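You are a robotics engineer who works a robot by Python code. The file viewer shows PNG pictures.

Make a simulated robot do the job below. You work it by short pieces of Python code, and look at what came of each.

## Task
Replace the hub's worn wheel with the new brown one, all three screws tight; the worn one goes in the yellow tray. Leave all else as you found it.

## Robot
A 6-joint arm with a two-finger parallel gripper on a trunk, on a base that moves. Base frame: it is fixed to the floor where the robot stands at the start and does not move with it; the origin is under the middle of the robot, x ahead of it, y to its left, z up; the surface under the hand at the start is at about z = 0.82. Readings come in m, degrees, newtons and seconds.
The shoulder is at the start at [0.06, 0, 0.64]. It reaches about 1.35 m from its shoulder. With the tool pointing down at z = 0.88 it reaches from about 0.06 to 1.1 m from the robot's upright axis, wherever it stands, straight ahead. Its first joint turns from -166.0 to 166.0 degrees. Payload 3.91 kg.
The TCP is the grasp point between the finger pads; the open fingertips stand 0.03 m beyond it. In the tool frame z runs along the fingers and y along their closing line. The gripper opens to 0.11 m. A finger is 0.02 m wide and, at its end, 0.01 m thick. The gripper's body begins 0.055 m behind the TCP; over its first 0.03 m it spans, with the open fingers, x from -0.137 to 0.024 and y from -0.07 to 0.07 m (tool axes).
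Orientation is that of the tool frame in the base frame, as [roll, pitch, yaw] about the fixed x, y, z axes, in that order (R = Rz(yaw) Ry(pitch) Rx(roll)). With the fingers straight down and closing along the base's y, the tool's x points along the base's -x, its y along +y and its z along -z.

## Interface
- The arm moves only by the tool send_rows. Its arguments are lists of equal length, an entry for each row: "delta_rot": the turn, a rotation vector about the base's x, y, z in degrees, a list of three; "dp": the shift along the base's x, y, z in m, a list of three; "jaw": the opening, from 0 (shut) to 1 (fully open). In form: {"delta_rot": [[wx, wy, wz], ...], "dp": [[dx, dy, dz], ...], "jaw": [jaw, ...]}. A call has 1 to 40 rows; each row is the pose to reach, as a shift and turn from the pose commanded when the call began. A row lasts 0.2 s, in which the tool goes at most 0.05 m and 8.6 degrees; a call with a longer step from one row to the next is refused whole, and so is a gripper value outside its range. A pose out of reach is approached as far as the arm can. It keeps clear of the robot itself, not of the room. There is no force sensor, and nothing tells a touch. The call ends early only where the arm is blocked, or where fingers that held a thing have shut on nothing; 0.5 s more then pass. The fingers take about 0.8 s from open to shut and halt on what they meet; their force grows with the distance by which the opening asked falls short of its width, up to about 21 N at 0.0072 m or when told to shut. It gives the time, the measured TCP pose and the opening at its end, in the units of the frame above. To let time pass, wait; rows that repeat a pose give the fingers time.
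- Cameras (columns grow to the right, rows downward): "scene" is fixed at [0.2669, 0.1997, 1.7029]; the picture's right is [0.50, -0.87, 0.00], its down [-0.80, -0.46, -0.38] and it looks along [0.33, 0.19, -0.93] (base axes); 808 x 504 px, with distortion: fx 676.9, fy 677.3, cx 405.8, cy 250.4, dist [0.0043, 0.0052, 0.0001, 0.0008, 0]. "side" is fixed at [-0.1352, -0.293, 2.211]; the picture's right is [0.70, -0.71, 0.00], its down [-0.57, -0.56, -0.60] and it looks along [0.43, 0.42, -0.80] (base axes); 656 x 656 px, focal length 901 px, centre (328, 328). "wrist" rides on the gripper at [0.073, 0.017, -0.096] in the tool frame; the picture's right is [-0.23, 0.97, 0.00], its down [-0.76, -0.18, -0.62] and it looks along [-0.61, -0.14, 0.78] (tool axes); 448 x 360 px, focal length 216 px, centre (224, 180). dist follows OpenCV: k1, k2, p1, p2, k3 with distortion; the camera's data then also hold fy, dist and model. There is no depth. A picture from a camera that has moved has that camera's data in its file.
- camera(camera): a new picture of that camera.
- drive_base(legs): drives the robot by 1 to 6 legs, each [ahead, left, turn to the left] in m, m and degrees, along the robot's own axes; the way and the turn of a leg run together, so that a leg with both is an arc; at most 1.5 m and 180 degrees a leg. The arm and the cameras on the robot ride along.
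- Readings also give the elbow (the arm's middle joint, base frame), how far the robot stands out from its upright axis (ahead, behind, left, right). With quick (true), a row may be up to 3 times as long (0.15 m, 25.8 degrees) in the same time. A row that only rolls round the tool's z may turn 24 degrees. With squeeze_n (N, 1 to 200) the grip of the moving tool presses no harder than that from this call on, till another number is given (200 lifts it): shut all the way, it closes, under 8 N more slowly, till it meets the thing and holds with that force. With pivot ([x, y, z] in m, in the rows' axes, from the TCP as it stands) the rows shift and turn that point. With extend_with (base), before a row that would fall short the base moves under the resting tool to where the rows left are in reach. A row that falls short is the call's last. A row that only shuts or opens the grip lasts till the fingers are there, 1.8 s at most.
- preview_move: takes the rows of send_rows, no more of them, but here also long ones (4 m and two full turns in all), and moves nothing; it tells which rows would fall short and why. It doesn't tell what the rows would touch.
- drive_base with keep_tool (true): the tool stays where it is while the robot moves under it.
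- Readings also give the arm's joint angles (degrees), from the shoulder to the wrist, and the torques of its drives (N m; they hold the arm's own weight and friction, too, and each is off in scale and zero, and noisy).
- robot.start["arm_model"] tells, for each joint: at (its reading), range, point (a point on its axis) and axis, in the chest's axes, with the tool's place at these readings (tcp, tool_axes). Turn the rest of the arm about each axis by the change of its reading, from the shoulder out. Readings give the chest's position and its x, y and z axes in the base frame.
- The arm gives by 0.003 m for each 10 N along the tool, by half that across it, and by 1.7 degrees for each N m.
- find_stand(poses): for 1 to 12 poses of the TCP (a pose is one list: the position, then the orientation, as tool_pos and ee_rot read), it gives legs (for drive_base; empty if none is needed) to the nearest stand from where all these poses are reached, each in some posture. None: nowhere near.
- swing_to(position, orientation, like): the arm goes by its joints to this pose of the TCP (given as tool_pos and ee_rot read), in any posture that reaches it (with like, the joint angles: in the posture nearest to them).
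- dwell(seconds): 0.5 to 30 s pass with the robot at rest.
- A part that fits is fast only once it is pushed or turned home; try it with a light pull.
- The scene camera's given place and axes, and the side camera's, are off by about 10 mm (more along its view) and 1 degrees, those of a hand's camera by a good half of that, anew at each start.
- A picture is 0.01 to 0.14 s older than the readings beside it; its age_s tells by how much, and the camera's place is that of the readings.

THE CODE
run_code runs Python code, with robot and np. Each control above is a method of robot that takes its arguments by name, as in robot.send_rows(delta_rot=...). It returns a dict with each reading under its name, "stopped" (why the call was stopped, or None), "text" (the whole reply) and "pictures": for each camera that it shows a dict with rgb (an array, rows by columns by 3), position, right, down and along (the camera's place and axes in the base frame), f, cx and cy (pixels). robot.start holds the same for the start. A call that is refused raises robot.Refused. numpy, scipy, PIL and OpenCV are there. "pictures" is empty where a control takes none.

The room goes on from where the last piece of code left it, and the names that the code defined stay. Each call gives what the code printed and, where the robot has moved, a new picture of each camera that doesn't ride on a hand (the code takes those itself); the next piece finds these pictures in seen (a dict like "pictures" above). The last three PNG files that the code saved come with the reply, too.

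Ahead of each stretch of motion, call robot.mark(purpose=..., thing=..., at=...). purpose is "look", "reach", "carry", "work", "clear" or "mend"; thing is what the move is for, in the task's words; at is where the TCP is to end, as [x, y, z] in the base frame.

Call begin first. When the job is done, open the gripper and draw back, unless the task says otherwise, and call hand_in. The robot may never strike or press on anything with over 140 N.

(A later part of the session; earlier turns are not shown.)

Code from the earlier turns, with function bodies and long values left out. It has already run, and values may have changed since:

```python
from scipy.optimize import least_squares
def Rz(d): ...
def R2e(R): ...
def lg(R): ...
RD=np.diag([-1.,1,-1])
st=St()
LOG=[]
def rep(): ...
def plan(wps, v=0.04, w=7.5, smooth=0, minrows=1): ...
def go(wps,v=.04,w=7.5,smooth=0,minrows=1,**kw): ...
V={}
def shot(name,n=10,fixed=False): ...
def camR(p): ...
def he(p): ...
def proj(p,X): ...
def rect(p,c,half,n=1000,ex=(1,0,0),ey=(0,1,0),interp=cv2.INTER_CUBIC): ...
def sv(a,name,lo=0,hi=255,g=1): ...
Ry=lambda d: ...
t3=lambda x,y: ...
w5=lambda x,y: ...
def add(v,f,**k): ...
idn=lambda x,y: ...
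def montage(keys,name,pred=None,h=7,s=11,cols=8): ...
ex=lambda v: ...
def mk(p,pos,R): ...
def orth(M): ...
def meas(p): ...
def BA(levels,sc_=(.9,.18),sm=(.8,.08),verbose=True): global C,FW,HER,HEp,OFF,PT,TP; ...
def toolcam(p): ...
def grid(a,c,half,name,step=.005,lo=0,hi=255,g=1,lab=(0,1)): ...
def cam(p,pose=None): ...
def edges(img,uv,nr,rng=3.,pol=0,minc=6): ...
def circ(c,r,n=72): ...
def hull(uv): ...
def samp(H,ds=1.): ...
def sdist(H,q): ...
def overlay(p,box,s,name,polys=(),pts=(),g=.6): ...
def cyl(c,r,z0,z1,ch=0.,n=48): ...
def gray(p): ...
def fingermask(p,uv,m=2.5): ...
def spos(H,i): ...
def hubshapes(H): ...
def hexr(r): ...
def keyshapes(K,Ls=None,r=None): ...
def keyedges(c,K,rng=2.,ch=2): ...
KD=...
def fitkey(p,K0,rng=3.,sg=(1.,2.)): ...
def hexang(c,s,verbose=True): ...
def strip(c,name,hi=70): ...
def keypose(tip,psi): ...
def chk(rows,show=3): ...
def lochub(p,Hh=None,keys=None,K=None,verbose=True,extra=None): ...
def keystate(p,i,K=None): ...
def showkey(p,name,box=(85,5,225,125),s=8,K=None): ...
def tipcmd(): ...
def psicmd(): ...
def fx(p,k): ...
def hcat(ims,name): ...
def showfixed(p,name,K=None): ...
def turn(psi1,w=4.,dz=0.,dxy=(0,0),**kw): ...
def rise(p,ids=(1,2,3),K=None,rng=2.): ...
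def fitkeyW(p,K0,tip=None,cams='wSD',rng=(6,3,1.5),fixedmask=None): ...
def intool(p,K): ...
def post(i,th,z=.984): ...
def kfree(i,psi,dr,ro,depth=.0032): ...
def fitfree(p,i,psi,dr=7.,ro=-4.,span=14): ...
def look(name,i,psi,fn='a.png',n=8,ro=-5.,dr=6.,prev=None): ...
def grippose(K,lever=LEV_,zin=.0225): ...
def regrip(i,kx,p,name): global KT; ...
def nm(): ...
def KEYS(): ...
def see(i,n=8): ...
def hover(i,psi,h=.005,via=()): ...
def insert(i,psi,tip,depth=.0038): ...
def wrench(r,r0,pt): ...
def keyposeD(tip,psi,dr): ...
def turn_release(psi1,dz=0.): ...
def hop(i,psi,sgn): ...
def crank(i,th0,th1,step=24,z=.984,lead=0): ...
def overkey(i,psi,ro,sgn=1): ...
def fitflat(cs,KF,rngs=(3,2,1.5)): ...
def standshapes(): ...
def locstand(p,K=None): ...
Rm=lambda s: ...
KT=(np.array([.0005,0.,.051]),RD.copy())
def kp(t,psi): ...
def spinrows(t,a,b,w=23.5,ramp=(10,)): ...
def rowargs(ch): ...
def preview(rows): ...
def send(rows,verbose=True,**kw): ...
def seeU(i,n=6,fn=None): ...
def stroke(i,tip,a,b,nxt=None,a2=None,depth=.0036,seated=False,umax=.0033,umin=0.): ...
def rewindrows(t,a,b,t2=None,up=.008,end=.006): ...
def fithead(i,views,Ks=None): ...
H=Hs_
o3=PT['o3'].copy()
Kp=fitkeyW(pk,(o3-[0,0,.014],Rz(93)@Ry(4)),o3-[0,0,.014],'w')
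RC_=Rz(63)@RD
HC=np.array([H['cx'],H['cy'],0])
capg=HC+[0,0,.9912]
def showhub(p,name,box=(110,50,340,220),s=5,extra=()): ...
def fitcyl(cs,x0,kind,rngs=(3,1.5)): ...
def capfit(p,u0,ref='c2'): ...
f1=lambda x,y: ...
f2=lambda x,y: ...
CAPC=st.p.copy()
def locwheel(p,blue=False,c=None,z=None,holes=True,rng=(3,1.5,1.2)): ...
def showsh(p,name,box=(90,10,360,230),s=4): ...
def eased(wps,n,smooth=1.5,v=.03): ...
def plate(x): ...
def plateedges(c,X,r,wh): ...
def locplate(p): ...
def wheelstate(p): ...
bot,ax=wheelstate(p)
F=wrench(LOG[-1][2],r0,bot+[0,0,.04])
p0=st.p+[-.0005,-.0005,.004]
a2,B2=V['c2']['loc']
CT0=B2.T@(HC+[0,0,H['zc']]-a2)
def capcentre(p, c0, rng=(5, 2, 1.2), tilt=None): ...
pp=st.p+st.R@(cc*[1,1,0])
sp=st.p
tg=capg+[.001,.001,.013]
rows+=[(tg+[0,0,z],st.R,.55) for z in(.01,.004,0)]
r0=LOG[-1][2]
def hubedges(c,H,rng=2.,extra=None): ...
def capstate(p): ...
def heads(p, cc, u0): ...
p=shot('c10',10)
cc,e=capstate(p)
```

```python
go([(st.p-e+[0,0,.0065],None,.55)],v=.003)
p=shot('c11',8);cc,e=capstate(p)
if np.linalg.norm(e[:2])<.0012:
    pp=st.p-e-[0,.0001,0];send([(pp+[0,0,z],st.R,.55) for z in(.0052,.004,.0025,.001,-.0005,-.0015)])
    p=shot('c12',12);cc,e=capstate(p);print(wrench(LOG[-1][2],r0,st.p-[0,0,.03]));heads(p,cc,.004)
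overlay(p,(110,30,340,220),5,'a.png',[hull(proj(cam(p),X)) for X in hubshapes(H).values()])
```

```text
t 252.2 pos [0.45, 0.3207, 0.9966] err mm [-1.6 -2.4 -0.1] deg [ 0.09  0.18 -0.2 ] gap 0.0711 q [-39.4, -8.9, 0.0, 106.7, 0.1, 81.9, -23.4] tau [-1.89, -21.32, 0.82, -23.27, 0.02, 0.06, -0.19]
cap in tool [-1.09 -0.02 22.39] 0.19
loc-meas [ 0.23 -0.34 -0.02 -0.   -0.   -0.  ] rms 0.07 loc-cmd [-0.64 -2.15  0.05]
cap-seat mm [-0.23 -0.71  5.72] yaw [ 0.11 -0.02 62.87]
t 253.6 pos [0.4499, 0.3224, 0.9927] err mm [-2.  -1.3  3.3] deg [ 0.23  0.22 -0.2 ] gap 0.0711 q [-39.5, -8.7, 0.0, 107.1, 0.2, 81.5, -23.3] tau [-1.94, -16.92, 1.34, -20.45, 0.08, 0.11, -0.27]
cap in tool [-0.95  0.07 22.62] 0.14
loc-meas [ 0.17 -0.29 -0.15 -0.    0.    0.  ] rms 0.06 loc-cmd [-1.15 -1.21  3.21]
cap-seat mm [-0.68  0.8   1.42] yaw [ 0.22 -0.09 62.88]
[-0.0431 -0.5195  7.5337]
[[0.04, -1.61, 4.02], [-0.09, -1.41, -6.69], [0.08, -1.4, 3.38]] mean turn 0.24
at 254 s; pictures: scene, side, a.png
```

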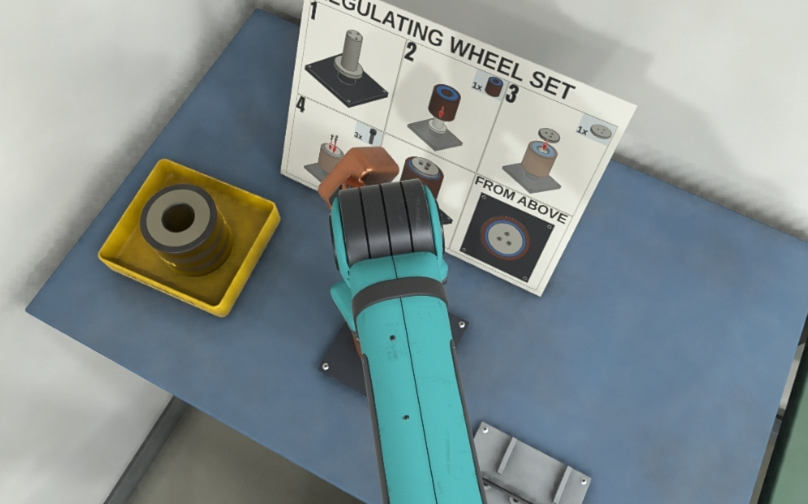

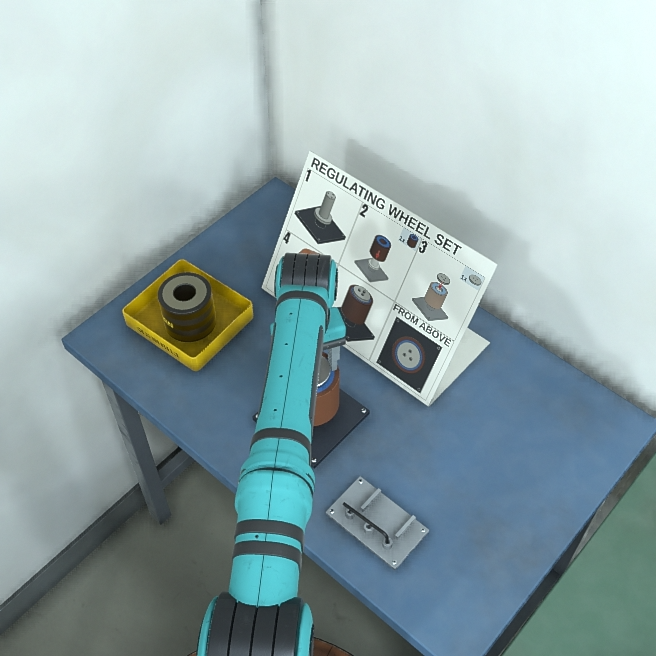

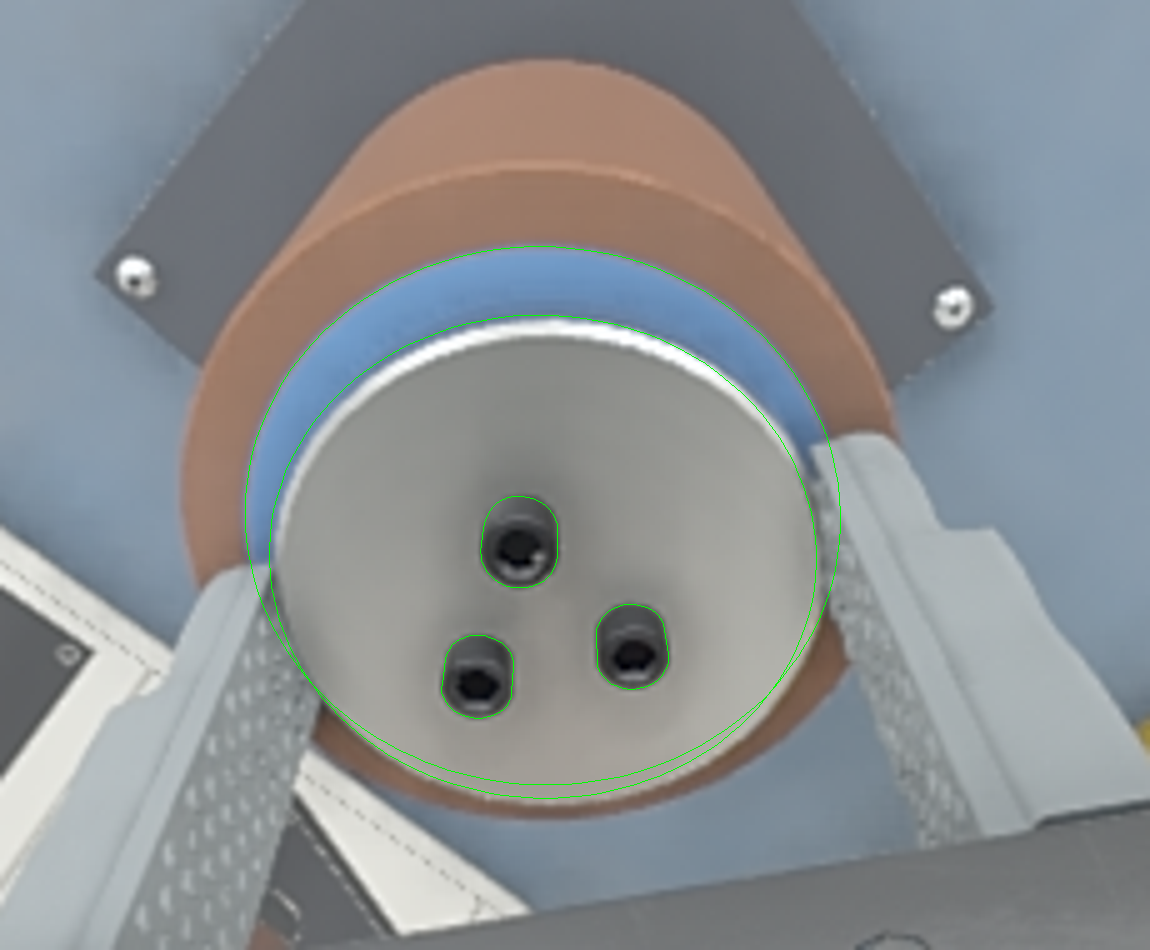

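```python
import inspect
for n in ['H','KD','KT','KT1','KT2','Kp','PARKC','PICKC','Rp','KW0','o3','BIAS','LEV_','CT0','HC']:
    print(n,globals().get(n))
print({k:np.round(v,4) for k,v in PT.items() if k[0] in 'ok'})
p=V['c12'];showhub(p,'a.png')
```

```text
H {'cx': np.float64(0.4517102336654665), 'cy': np.float64(0.32263101540951117), 'zw': np.float64(0.9591650176743615), 'rl': np.float64(0.04123299002229576), 'rw': 0.0495, 'zc': np.float64(0.9685876958250496), 'rc': np.float64(0.036233189892613274), 'zs': np.float64(0.9751986373238934), 'rs': np.float64(0.004590114761243031), 'rb': np.float64(0.012034741564665124), 'ph': np.float64(0.002865345234682723), 'wx': np.float64(-1.616844725565047e-05), 'wy': np.float64(-8.576627777299175e-05), 'u3': 0.0041, 'u1': 0.004, 'u2': 0.004, 'zh': 0.9535, 'blue': True}
KD [np.float64(0.032990602759988344), np.float64(0.0027629020050039463)]
KT (array([0.0005, 0.    , 0.051 ]), array([[-1.,  0.,  0.],
       [ 0.,  1.,  0.],
       [ 0.,  0., -1.]]))
KT1 (array([ 0.0576, -0.0291,  0.0419]), array([[-1.    , -0.0019,  0.0052],
       [ 0.0037,  0.4768,  0.879 ],
       [-0.0041,  0.879 , -0.4768]]))
KT2 (array([ 0.0568, -0.0292,  0.0418]), array([[-1.    , -0.0022,  0.0044],
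       [ 0.0028,  0.4779,  0.8784],
       [-0.004 ,  0.8784, -0.4779]]))
Kp (array([0.3623, 0.0575, 0.8272]), array([[-0.0457, -0.9989,  0.0058],
       [ 0.9867, -0.0442,  0.1563],
       [-0.1559,  0.0129,  0.9877]]))
PARKC (array([0.3622, 0.061 , 0.8779]), array([[ 0.0523, -0.9986,  0.    ],
       [-0.9986, -0.0523,  0.    ],
       [ 0.    ,  0.    , -1.    ]]))
PICKC [0.376  0.1132 0.8619]
Rp [[ 0.0471 -0.8651  0.4994]
 [-0.9989 -0.0408  0.0236]
 [-0.     -0.5    -0.866 ]]
KW0 (array([0.4225, 0.0563, 0.8428]), array([[-0.0516,  0.    , -0.9987],
       [ 0.9987,  0.    , -0.0516],
       [ 0.    , -1.    ,  0.    ]]))
o3 [0.3622 0.0574 0.8411]
BIAS [0. 0. 0.]
LEV_ 0.042
CT0 [-0.0003 -0.0004  0.0224]
HC [0.4517 0.3226 0.    ]
{'kb1': array([0.4161, 0.1678, 0.8303]), 'kb2': array([0.3425, 0.1637, 0.8303]), 'kb3': array([0.4228, 0.0338, 0.8303]), 'kc1': array([0.4234, 0.1753, 0.8266]), 'kc2': array([0.3341, 0.1708, 0.8265]), 'kc3': array([0.4308, 0.0259, 0.8265]), 'kc4': array([0.3419, 0.0212, 0.8266]), 'o1': array([0.3581, 0.1371, 0.8411]), 'o2': array([0.3601, 0.0973, 0.8411]), 'o3': array([0.3622, 0.0574, 0.8411])}
at 254 s; pictures: a.png
```

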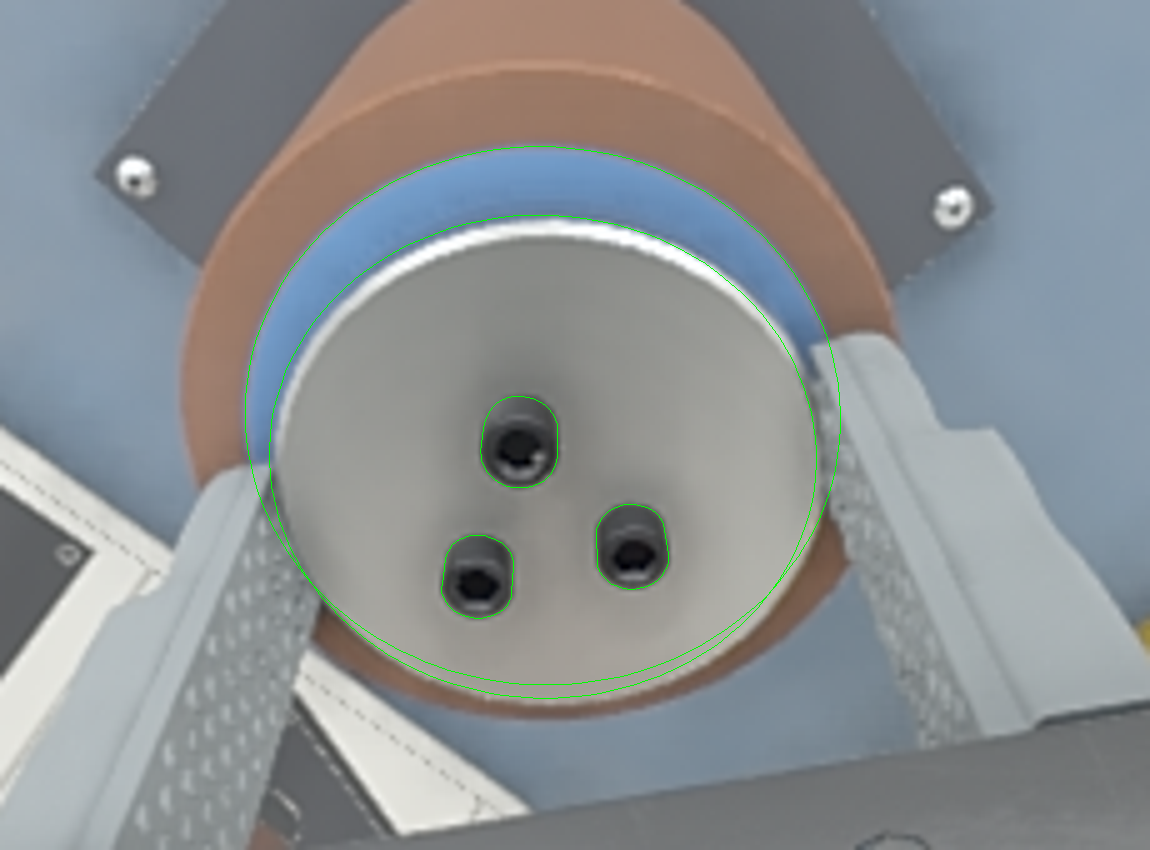

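```python
r0=st.r
tg=st.p+[.0009,-.0010,0]
robot.mark(purpose='work',thing='hub cap',at=tg.tolist())
go([(tg,None,None)],minrows=2)
p=shot('c13',8);cc,e=capstate(p);print(wrench(st.r,r0,np.array(st.r['tool_pos'])))
showhub(p,'a.png')
```

```text
t 254.1 pos [0.4506, 0.3206, 0.9908] err mm [-2.2 -2.1  1.4] deg [ 0.27  0.31 -0.2 ] gap 0.0711 q [-39.3, -8.8, 0.0, 107.3, 0.3, 81.3, -23.5] tau [-0.79, -18.87, 1.36, -22.97, -0.36, 0.2, -0.24]
cap in tool [-0.83  0.05 22.4 ] 0.13
loc-meas [ 0.53  0.34  0.14  0.   -0.    0.  ] rms 0.09 loc-cmd [-1.46 -0.85  1.26]
cap-seat mm [-0.16  0.07 -0.3 ] yaw [ 0.32 -0.12 62.89]
[-1.0952  1.9448 -4.5485]
at 254 s; pictures: scene, side, a.png
```

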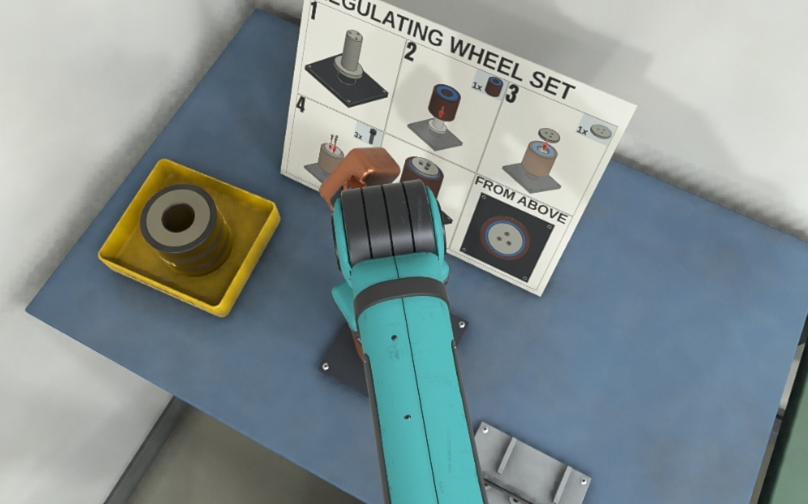

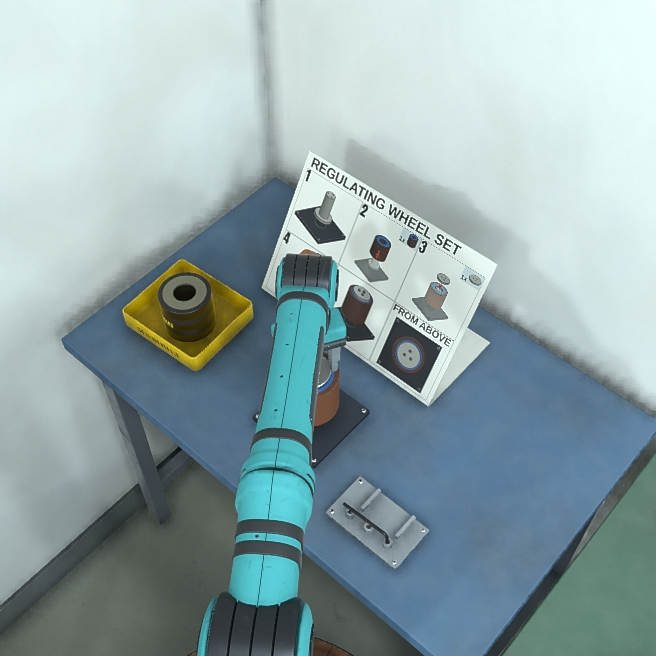

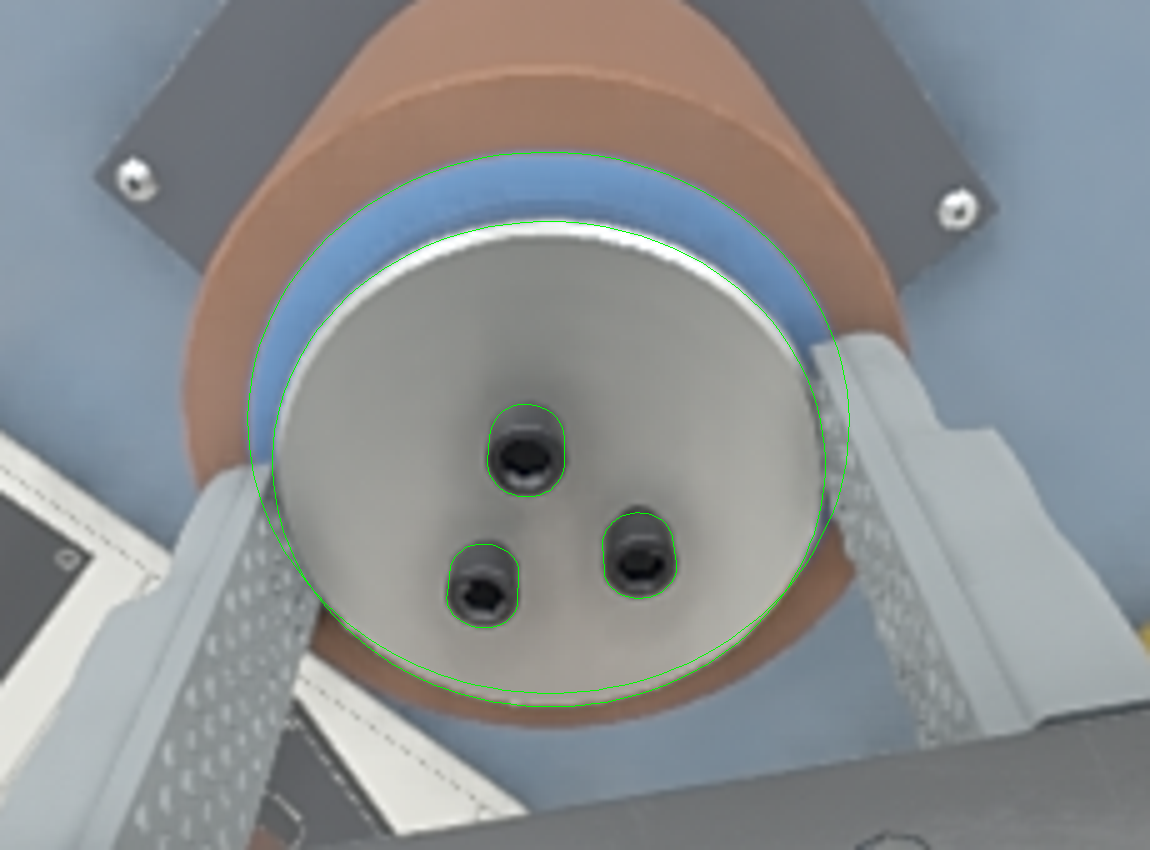

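```python
gp,gR=grippose(Kp,0,.0185);print(gp,R2e(gR))
robot.mark(purpose='clear',thing='hub cap',at=(st.p+[0,0,.035]).tolist())
here=np.array(st.r['tool_pos'])
send([(st.p+[0,0,.001],st.R,.76),(st.p+[0,0,.002],st.R,.76)],verbose=False)
hv=gp-gR[:,2]*.028
robot.mark(purpose='reach',thing='hex key',at=gp.tolist())
rows=eased([(st.p+[0,0,.045],st.R,.76),(np.array([.385,.15,1.02]),Rz(84)@RD,.3),(hv-gR[:,2]*.04,gR,.16),(hv,gR,.16)],17,smooth=.8,v=.03)
print(np.array([r[0] for r in rows]).round(3),[round(r[2],2) for r in rows]);chk(rows)
send(rows)
p=shot(nm(),8,fixed=True);locstand(p,intool(p,Kp));K1=fitkeyW(p,Kp,cams='w',rng=(4,2,1.5))
c=cam(p);overlay(c,(130,20,330,220),5,'a.png',[hull(proj(c,X)) for X in list(keyshapes(K1).values())+list(standshapes().values())])
```

```text
[0.3624 0.0656 0.8781] [180.      -8.9674 -87.3491]
[[0.453 0.323 0.997]
 [0.453 0.323 1.006]
 [0.453 0.322 1.018]
 [0.45  0.317 1.029]
 [0.444 0.301 1.034]
 [0.433 0.273 1.032]
 [0.421 0.243 1.029]
 [0.407 0.207 1.025]
 [0.393 0.171 1.022]
 [0.382 0.139 1.008]
 [0.374 0.116 0.986]
 [0.368 0.096 0.965]
 [0.364 0.082 0.947]
 [0.362 0.075 0.932]
 [0.362 0.072 0.92 ]
 [0.362 0.071 0.912]
 [0.362 0.07  0.906]] [0.76, 0.76, 0.76, 0.76, 0.7, 0.63, 0.55, 0.45, 0.36, 0.28, 0.24, 0.2, 0.17, 0.16, 0.16, 0.16, 0.16]
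rows 17 min [-39. -27.   0. 104.  -9.  79. -72.] max [-19.  -8.   0. 130.   0.  87. -24.] ok True
t 259.3 pos [0.3617, 0.066, 0.9059] err mm [-0.5 -3.9  0.1] deg [0.15 0.3  0.  ] gap 0.0186 q [-18.2, -26.9, 0.0, 130.1, -8.5, 79.5, -72.6] tau [-2.23, 2.79, 0.74, -21.62, -0.15, 0.29, -0.13]
stand loc-meas [ 0.52  0.47 -0.24  0.   -0.01  0.01] rms 0.28 loc-cmd [-0.36 -2.66  0.52]
key psi 93.2 droop 5.9 roll -2.4 tip [0.3638 0.0588 0.8276] grip pt in tool [-0.0595  0.0002  0.0432]
at 259 s; pictures: scene, side, a.png
```

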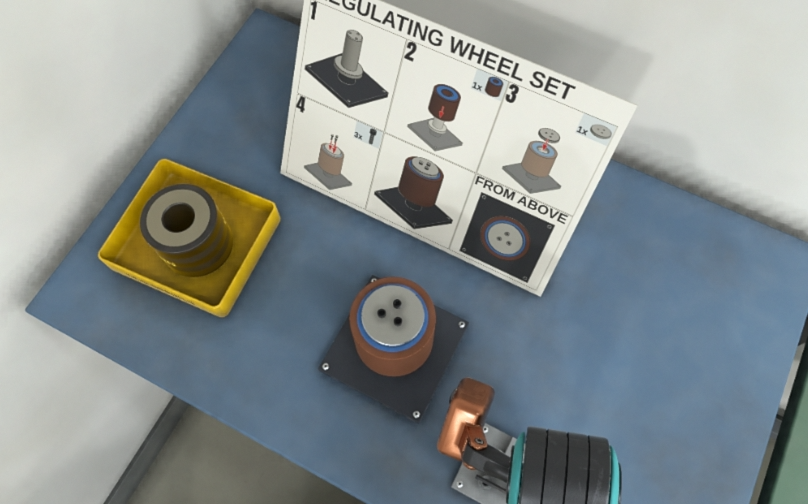

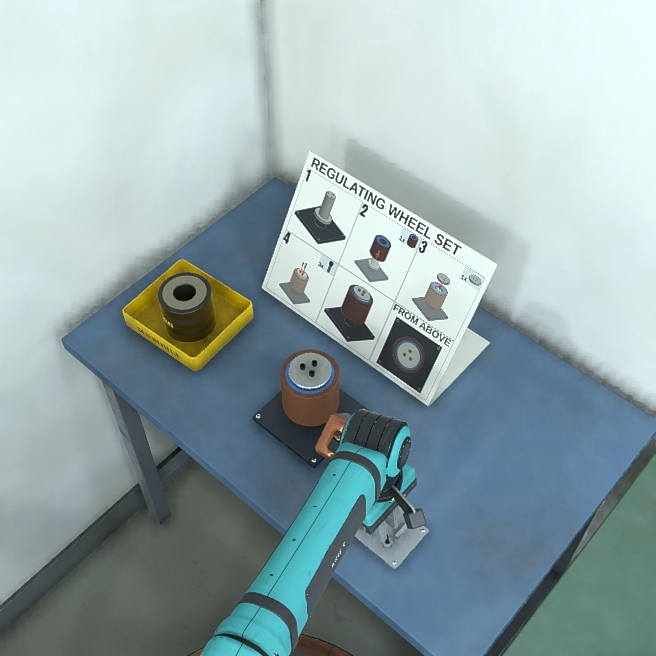

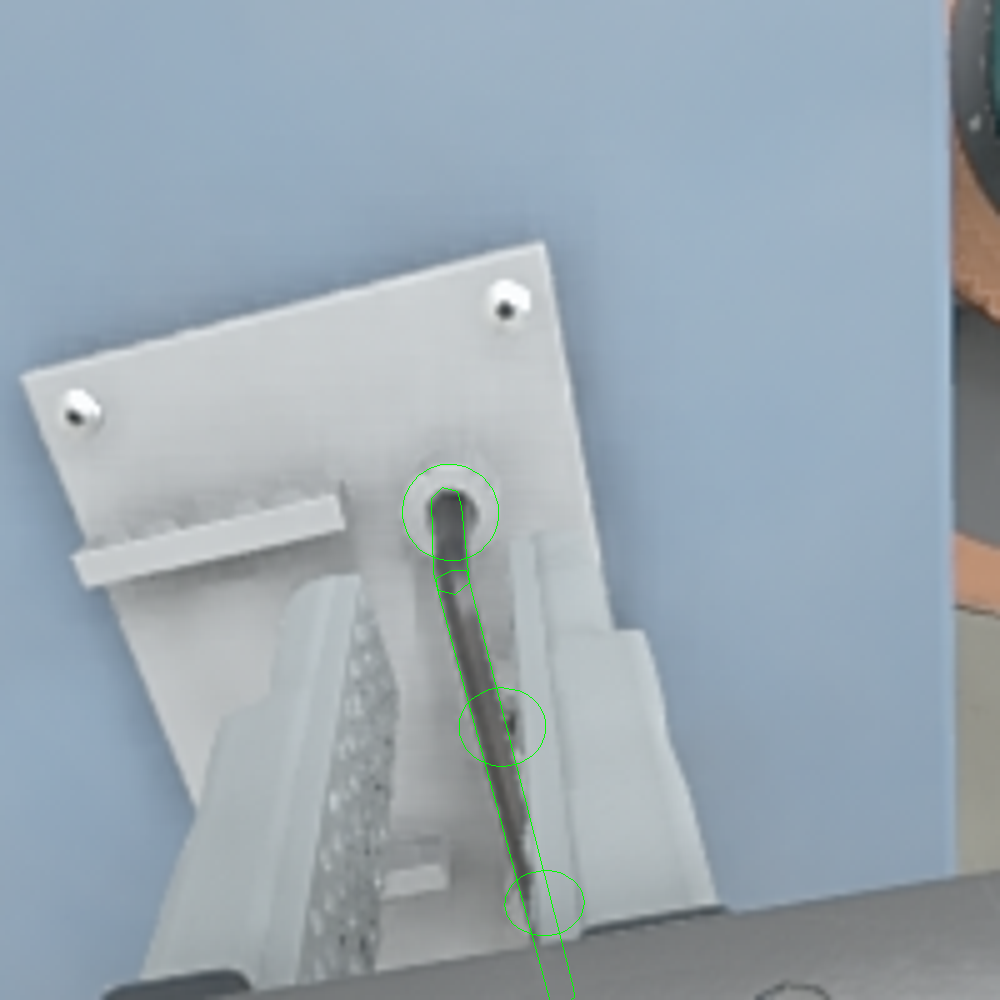

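```python
ks=list(V.keys());print([(k,'side' in V[k],V[k]['tp'].round(3).tolist(),V[k]['gap']) for k in ks[-34:] if 'tp' in V[k]])
pk=p
```

```text
[('k51', False, [0.445, 0.334, 1.032], 0.0046), ('k52', False, [0.446, 0.33, 1.033], 0.0046), ('k53', False, [0.462, 0.322, 1.032], 0.0046), ('k54', False, [0.459, 0.318, 1.05], 0.0046), ('k55', True, [0.362, 0.057, 0.898], 0.0046), ('k56', False, [0.363, 0.057, 0.882], 0.0046), ('park', True, [0.36, 0.058, 0.916], 0.0326), ('c1', False, [0.453, 0.322, 1.004], 0.0895), ('c2', False, [0.451, 0.323, 0.991], 0.0711), ('c3', False, [0.449, 0.323, 0.998], 0.0711), ('c4', True, [0.508, 0.125, 0.866], 0.0711), ('c5', False, [0.509, 0.125, 0.855], 0.0711), ('c6', True, [0.509, 0.124, 0.854], 0.0711), ('c7', False, [0.51, 0.124, 0.854], 0.0831), ('h1', True, [0.452, 0.324, 1.003], 0.11), ('h2', False, [0.45, 0.322, 0.931], 0.11), ('h3', False, [0.451, 0.322, 0.93], 0.099), ('h4', False, [0.452, 0.321, 0.95], 0.0989), ('h5', True, [0.45, 0.321, 1.039], 0.0989), ('h6', True, [0.438, 0.642, 0.883], 0.0989), ('n1', True, [0.622, -0.001, 0.953], 0.11), ('n2', False, [0.624, -0.002, 0.883], 0.11), ('n3', False, [0.623, -0.001, 0.883], 0.0998), ('n4', False, [0.452, 0.325, 1.027], 0.0998), ('n5', False, [0.451, 0.321, 1.007], 0.0998), ('n6', False, [0.452, 0.322, 0.943], 0.0998), ('n7', False, [0.452, 0.322, 0.933], 0.0998), ('c8', True, [0.51, 0.126, 0.868], 0.0921), ('c9', False, [0.509, 0.122, 0.855], 0.0772), ('c10', False, [0.452, 0.323, 1.004], 0.0711), ('c11', False, [0.45, 0.321, 0.997], 0.0711), ('c12', False, [0.45, 0.322, 0.993], 0.0711), ('c13', False, [0.451, 0.321, 0.991], 0.0711), ('k57', True, [0.362, 0.066, 0.906], 0.0186)]
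at 259 s; pictures: none, as the robot has not moved
```

```python
locstand(V['park'],intool(V['park'],Kp))
cs=[cam(pk),cam(V['park']),fx(V['h6'],'D'),fx(V['h5'],'D'),fx(V['h1'],'D'),fx(V['h6'],'S')]
def fitmulti(cs,K0,prior=None,rngs=(2,1.5,1.2)):
    x=np.zeros(6);un=lambda x:(K0[0]+x[:3]*1e-3,ex(x[3:])@K0[1])
    for r in rngs:
        EE=[]
        for c in cs:
            K=un(x);E=keyedges(c,K,r,1)
            low=hull(proj(c,K[0]+np.array([[a,b,z] for a in(-.005,.005) for b in(-.005,.005) for z in(-.002,.012)])@K[1].T))
            if len(E['short']): E['short']=E['short'][sdist(low,E['short'])>0]
            EE.append(E)
        def f(x):
            K=un(x);sh=keyshapes(K)
            return np.concatenate([sdist(hull(proj(c,sh[k])),q)/(.5 if 'gap' in c else 1.) for c,E in zip(cs,EE) for k,q in E.items() if len(q)]+[prior(K)])
        s=least_squares(f,x,loss='cauchy');x=s.x
    K=un(x);R=K[1];print('psi',np.degrees(np.arctan2(R[1,0],R[0,0])).round(1),'droop',-np.degrees(np.arcsin(R[2,0])).round(1),'roll',np.degrees(np.arcsin(R[2,1])).round(1),'tip',K[0],'bend',K[0]+R[:,2]*KD[0]);return K
K2=fitmulti(cs,Kp,lambda K:np.r_[(K[0][2]-.8272)/.0003,((K[0]+K[1][:,2]*.007)-o3)[:2]/.0005])
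ims=[]
for c in (cs[1],cs[2],cs[0]):
    uv=proj(c,keyshapes(K2)['short']).mean(0).astype(int);ims.append(overlay(c,(uv[0]-50,uv[1]-45,uv[0]+20,uv[1]+25),8,None,[hull(proj(c,X)) for X in list(keyshapes(K2).values())+[standshapes()['o3']]]))
hcat(ims,'a.png')
hcat([overlay(toolcam(V[k]),(185,100,255,190),8,None,[hull(proj(toolcam(V[k]),X)) for X in keyshapes(KT).values()]) for k in('k54','k55','k56')],'b.png')
```

```text
stand loc-meas [ 0.47  0.43 -2.45 -0.    0.   -0.05] rms 0.27 loc-cmd [-0.27 -1.73  0.27]
psi 92.9 droop 5.7 roll -5.1 tip [0.3655 0.0579 0.8273] bend [0.3624 0.061  0.86  ]
at 259 s; pictures: a.png, b.png
```

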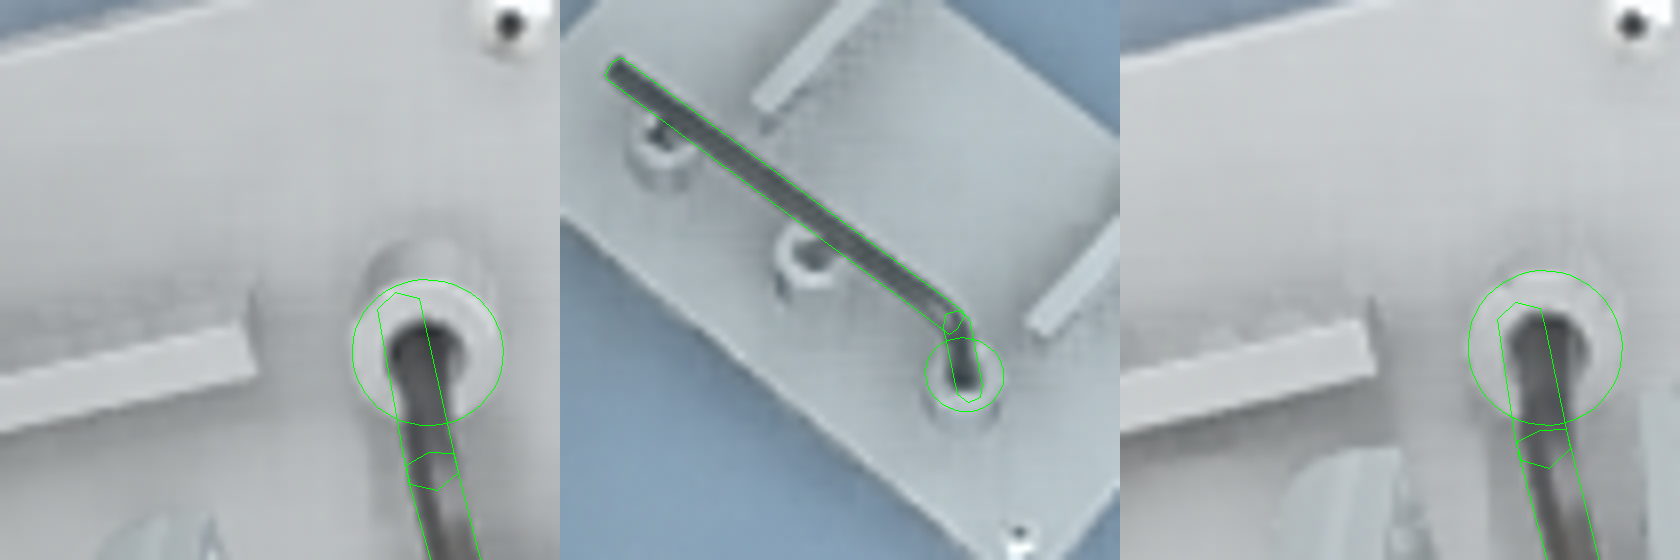

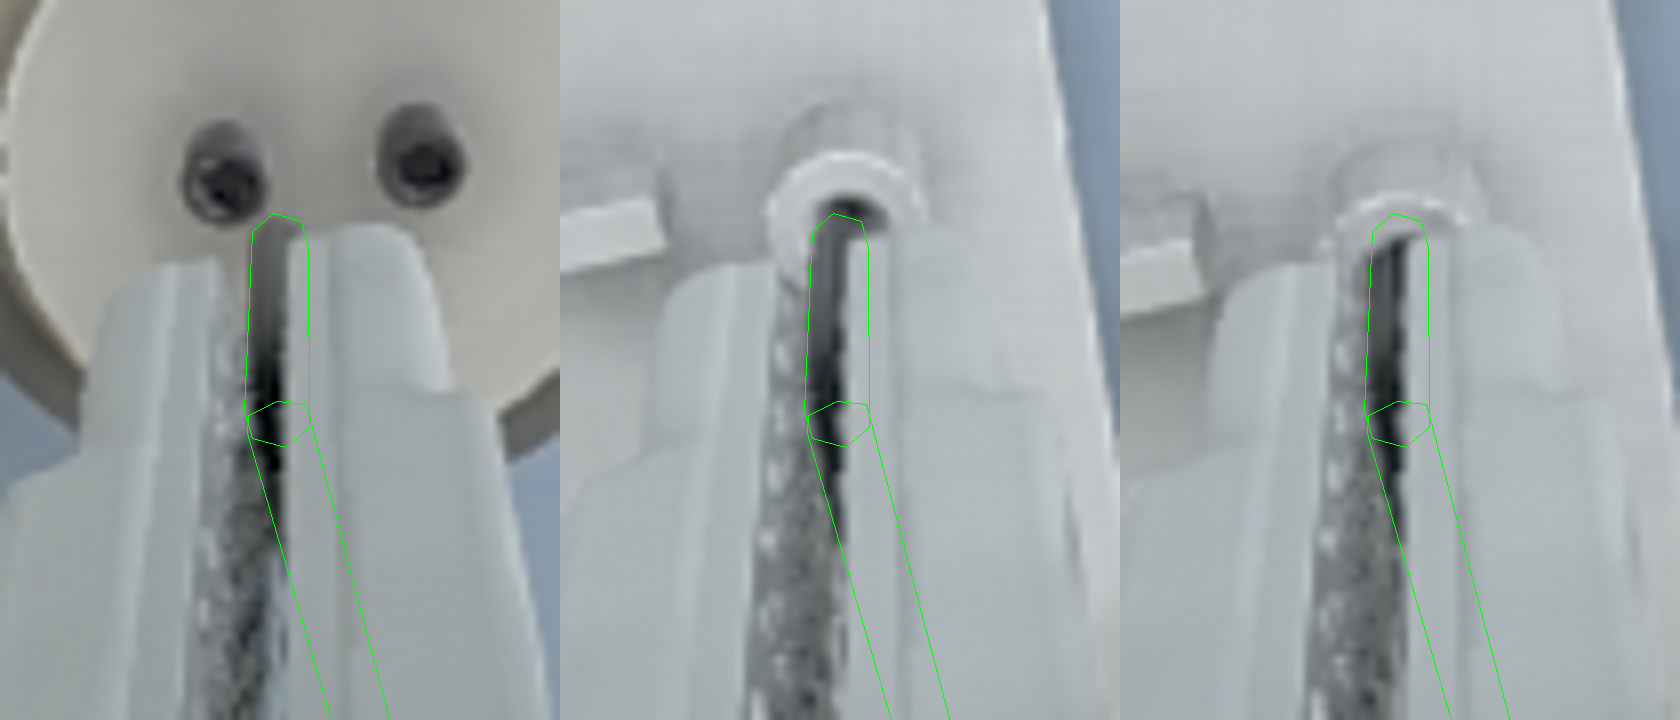

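```python
Rk=Rz(93)@Ry(6);Kp2=(np.array([.3625,.0605,.860])-Rk[:,2]*KD[0],Rk)
gp,gR=grippose(Kp2,0,.018);off=pk['loc'][0]-pk['cp']
robot.mark(purpose='reach',thing='hex key',at=gp.tolist())
send(eased([(gp-off,gR,.13)],4,smooth=0,v=.01))
p=shot(nm(),8);locstand(p,intool(p,Kp2));Kt=intool(p,Kp2);print('tip in tool',Kt[0],lg(Kt[1]@RD.T))
c=cam(p);overlay(c,(165,80,275,190),9,'a.png',[hull(proj(c,X)) for X in list(keyshapes(Kp2).values())+[standshapes()['o3']]])
```

```text
t 260.6 pos [0.3623, 0.0635, 0.8767] err mm [-0.5 -1.5 -0.7] deg [ 0.08  0.3  -0.03] gap 0.0145 q [-15.8, -26.9, 0.0, 133.0, -6.0, 75.6, -75.6] tau [-1.51, 2.32, 1.77, -20.64, -0.01, 0.17, -0.19]
stand loc-meas [-0.33  0.31 -0.33 -0.    0.01  0.  ] rms 0.24 loc-cmd [-1.11 -1.27 -0.41]
tip in tool [ 0.0015 -0.0009  0.0502] [ 0.2619 -0.0143  0.007 ]
at 261 s; pictures: scene, side, a.png
```

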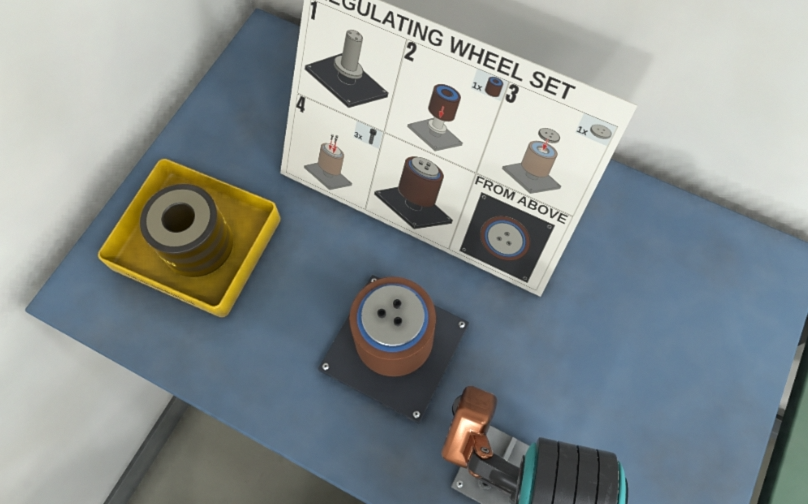

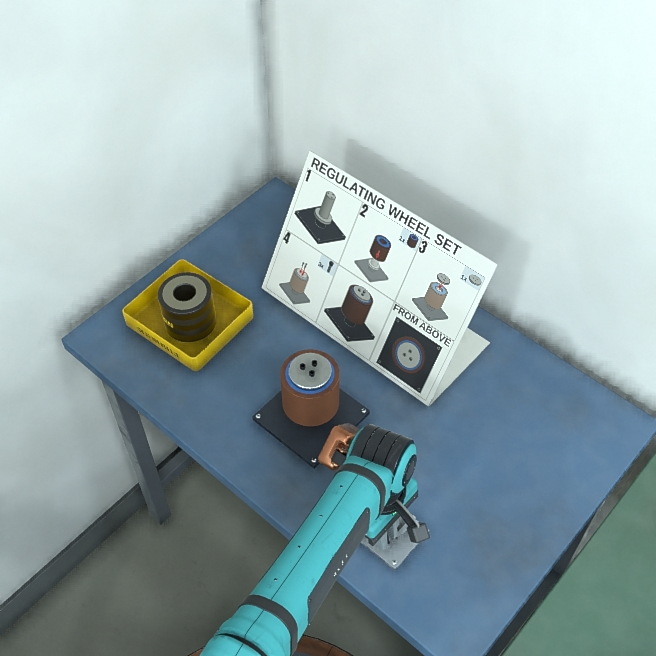

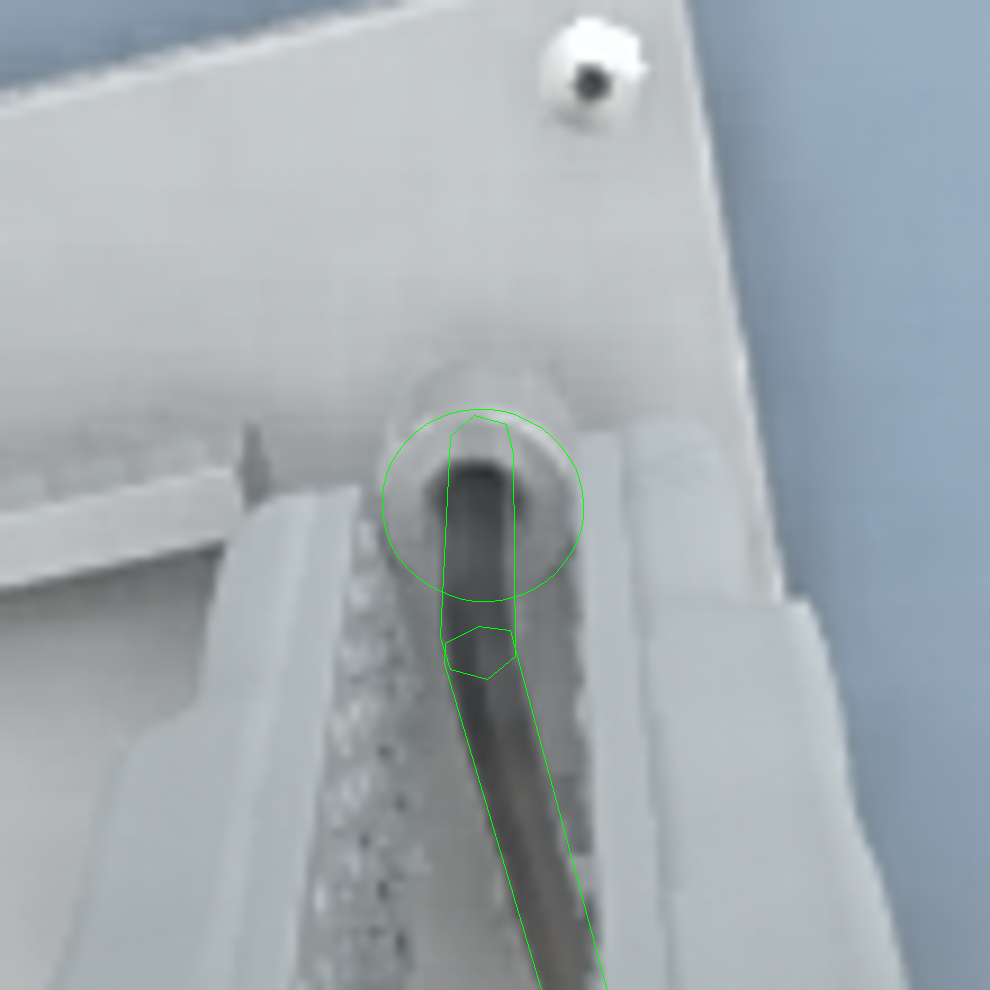

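```python
send([(st.p+[.0008,-.0008,.0003],st.R,.13),(st.p+[.0008,-.0008,.0003],st.R,0)])
p=shot(nm(),8);locstand(p,intool(p,Kp2));Kt=intool(p,Kp2);print('tip in tool',Kt[0],lg(Kt[1]@RD.T))
assert .003<st.r['finger_gap']<.006
KT=(Kt[0]*[1,0,1],RD);BIAS=np.zeros(3)
print([spos(H,i) for i in (1,2,3)])
i=3;A0=183
tg=spos(H,i)+[.0008,.0015,.007]
robot.mark(purpose='carry',thing='hex key',at=kp(tg,A0)[0].tolist())
up=st.p-st.R[:,2]*.025
rows=[(st.p-st.R[:,2]*d,st.R,0) for d in(.005,.013,.025)]
sv_=(st.p,st.R,st.j);st.p=up
rows+=eased([(np.array([.37,.10,.99]),Rz(118)@RD,0),(np.array([.41,.21,1.07]),Rz(148)@RD,0),kp(tg+[0,0,.03],A0-4),kp(tg,A0)],22,smooth=1.,v=.03)
st.p,st.R,st.j=sv_
print(np.array([r[0] for r in rows]).round(3));chk(rows)
print(max(np.linalg.norm(lg(a[1]@b[1].T)) for a,b in zip(rows[1:],rows[:-1])))
```

```text
t 261.3 pos [0.3617, 0.0627, 0.8792] err mm [-1.9 -1.5  1.5] deg [ 0.07  0.5  -0.05] gap 0.0045 q [-15.6, -26.8, 0.0, 132.8, -5.9, 75.7, -75.9] tau [-1.14, 1.95, 0.86, -21.32, -0.19, 0.25, -0.22]
stand loc-meas [ 1.11 -0.32 -2.34 -0.   -0.    0.01] rms 0.26 loc-cmd [-0.73 -1.22 -0.79]
tip in tool [0.0007 0.0001 0.0501] [0.404  0.0289 0.0596]
[array([0.4452, 0.3327, 0.9792]), array([0.4637, 0.3232, 0.9792]), array([0.4462, 0.3119, 0.9793])]
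[[0.364 0.065 0.883]
 [0.363 0.066 0.891]
 [0.363 0.067 0.903]
 [0.364 0.069 0.908]
 [0.364 0.071 0.913]
 [0.365 0.073 0.918]
 [0.365 0.077 0.928]
 [0.366 0.081 0.941]
 [0.367 0.087 0.956]
 [0.369 0.095 0.973]
 [0.373 0.107 0.991]
 [0.38  0.127 1.01 ]
 [0.388 0.15  1.027]
 [0.397 0.174 1.044]
 [0.406 0.199 1.06 ]
 [0.415 0.224 1.068]
 [0.423 0.248 1.069]
 [0.431 0.268 1.068]
 [0.437 0.286 1.067]
 [0.441 0.299 1.064]
 [0.444 0.306 1.058]
 [0.446 0.313 1.054]
 [0.446 0.313 1.048]
 [0.446 0.313 1.042]
 [0.446 0.313 1.036]]
rows 25 min [ -39.  -27.    0.  101.   -6.   76. -144.] max [-16.  -9.   0. 132.   0.  91. -75.] ok True
7.406026459943682
at 261 s; pictures: scene, side
```

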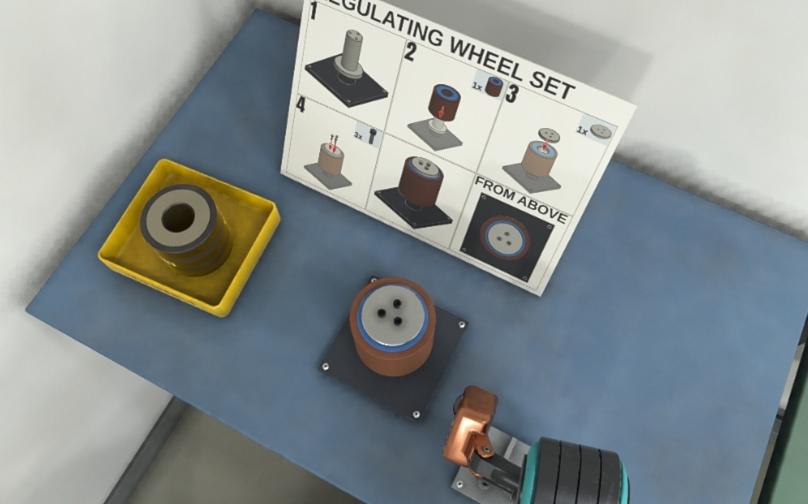

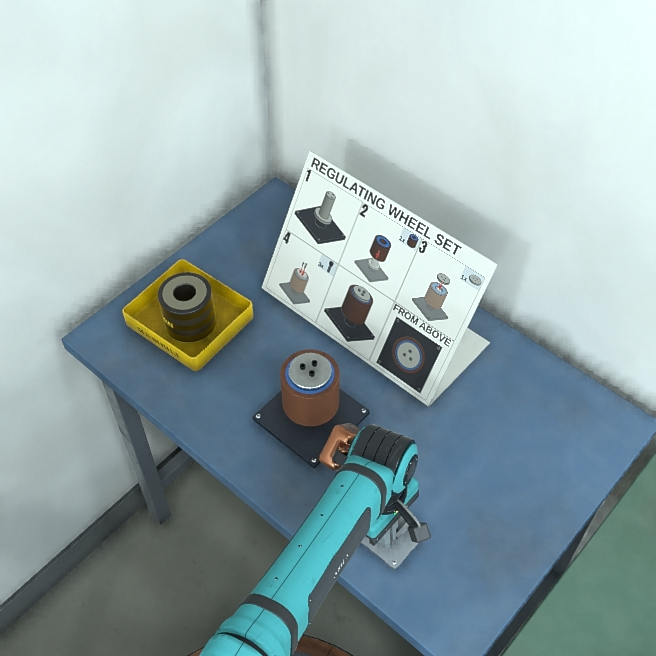

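```python
c=cam(V['c13'])
for i in (1,2,3):
    x=fithead(i,['c13',fx(pk,'S'),fx(pk,'D')]);hexang(c,spos(H,i))
strip(c,'a.png',110)
```

```text
s1 dx,dy [-0.65 -0.87] rise 5.33
r 2.61 off -0.54 -0.55 harm [0.289 0.099 0.064 0.133 0.114 0.04  0.038 0.047] corner -4.4
s2 dx,dy [-0.93 -0.84] rise 5.49
r 2.38 off -0.72 -0.52 harm [0.091 0.08  0.037 0.16  0.05  0.111 0.063 0.032] corner -6.5
s3 dx,dy [-0.75 -0.75] rise 5.67
r 2.55 off -0.62 -0.75 harm [0.188 0.207 0.125 0.036 0.064 0.03  0.028 0.037] corner 22.0
at 261 s; pictures: a.png
```

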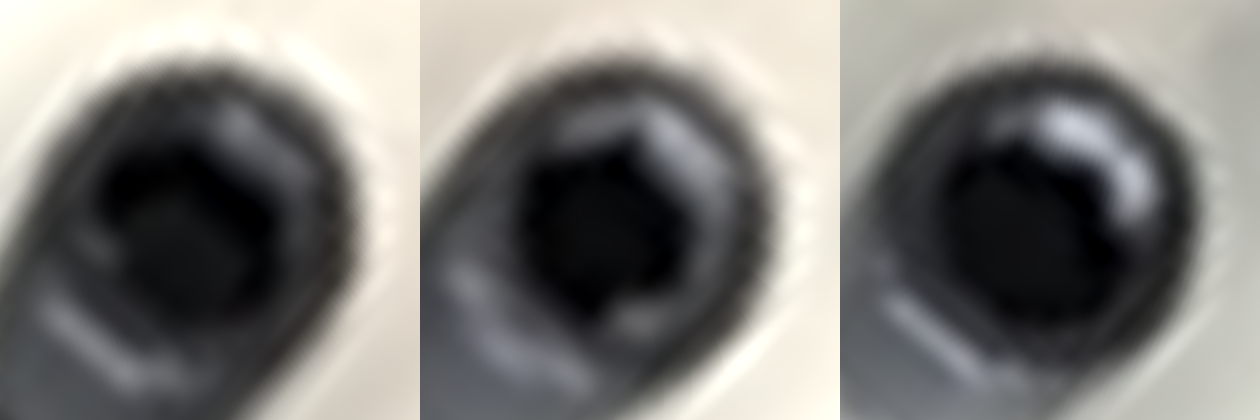

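```python
A0=195;i=3
rows=[(st.p-st.R[:,2]*d,st.R,0) for d in(.005,.013,.025)]
sv_=(st.p,st.R,st.j);st.p=up
r2=plan([(np.array([.37,.10,.99]),Rz(122)@RD,0),(np.array([.41,.21,1.07]),Rz(158)@RD,0),kp(tg+[0,0,.03],A0-4),kp(tg+[0,0,.01],A0)],v=.025,w=7,smooth=1.2)
rows+=r2+[kp(tg+[0,0,.003],A0),kp(tg,A0)]
st.p,st.R,st.j=sv_
assert chk(rows)
robot.mark(purpose='carry',thing='hex key',at=kp(tg,A0)[0].tolist())
send(rows)
p,tip=seeU(3,8);p3a=p
for k in (1,2,3): fithead(k,['c13',cam(p)])
hcat([overlay(toolcam(q),(185,100,255,170),12,None,[hull(proj(toolcam(q),X)) for X in keyshapes(KT).values()]+([hull(proj(cam(q),X)) for X in hubshapes(H).values()])) for q in(V['k54'],p)],'b.png')
```

```text
rows 21 min [ -39.  -27.    0.  101.   -6.   76. -156.] max [-16.  -9.   0. 132.   0.  91. -75.] ok True
t 266.4 pos [0.446, 0.3119, 1.0383] err mm [-0.3 -1.3  1.9] deg [-0.34  0.12  0.1 ] gap 0.0044 q [-39.2, -9.7, 0.0, 103.2, -0.2, 86.7, -155.8] tau [-0.72, -18.13, 0.86, -20.98, -0.02, 0.35, -0.14]
loc-meas [ 0.14  1.23  0.35 -0.06 -0.    0.  ] rms 0.29 loc-cmd [-1.06  0.49  2.14]
tip-screw mm [-0.33  1.68  9.14] psi -164.9 lean [0.1 0.4]
rise {1: 5.06, 2: 5.19, 3: 4.89} expected 4.1
s1 dx,dy [-0.18  0.  ] rise 4.1
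s2 dx,dy [-0.22  0.  ] rise 4.14
s3 dx,dy [-0.16 -0.03] rise 4.19
at 266 s; pictures: scene, side, b.png
```

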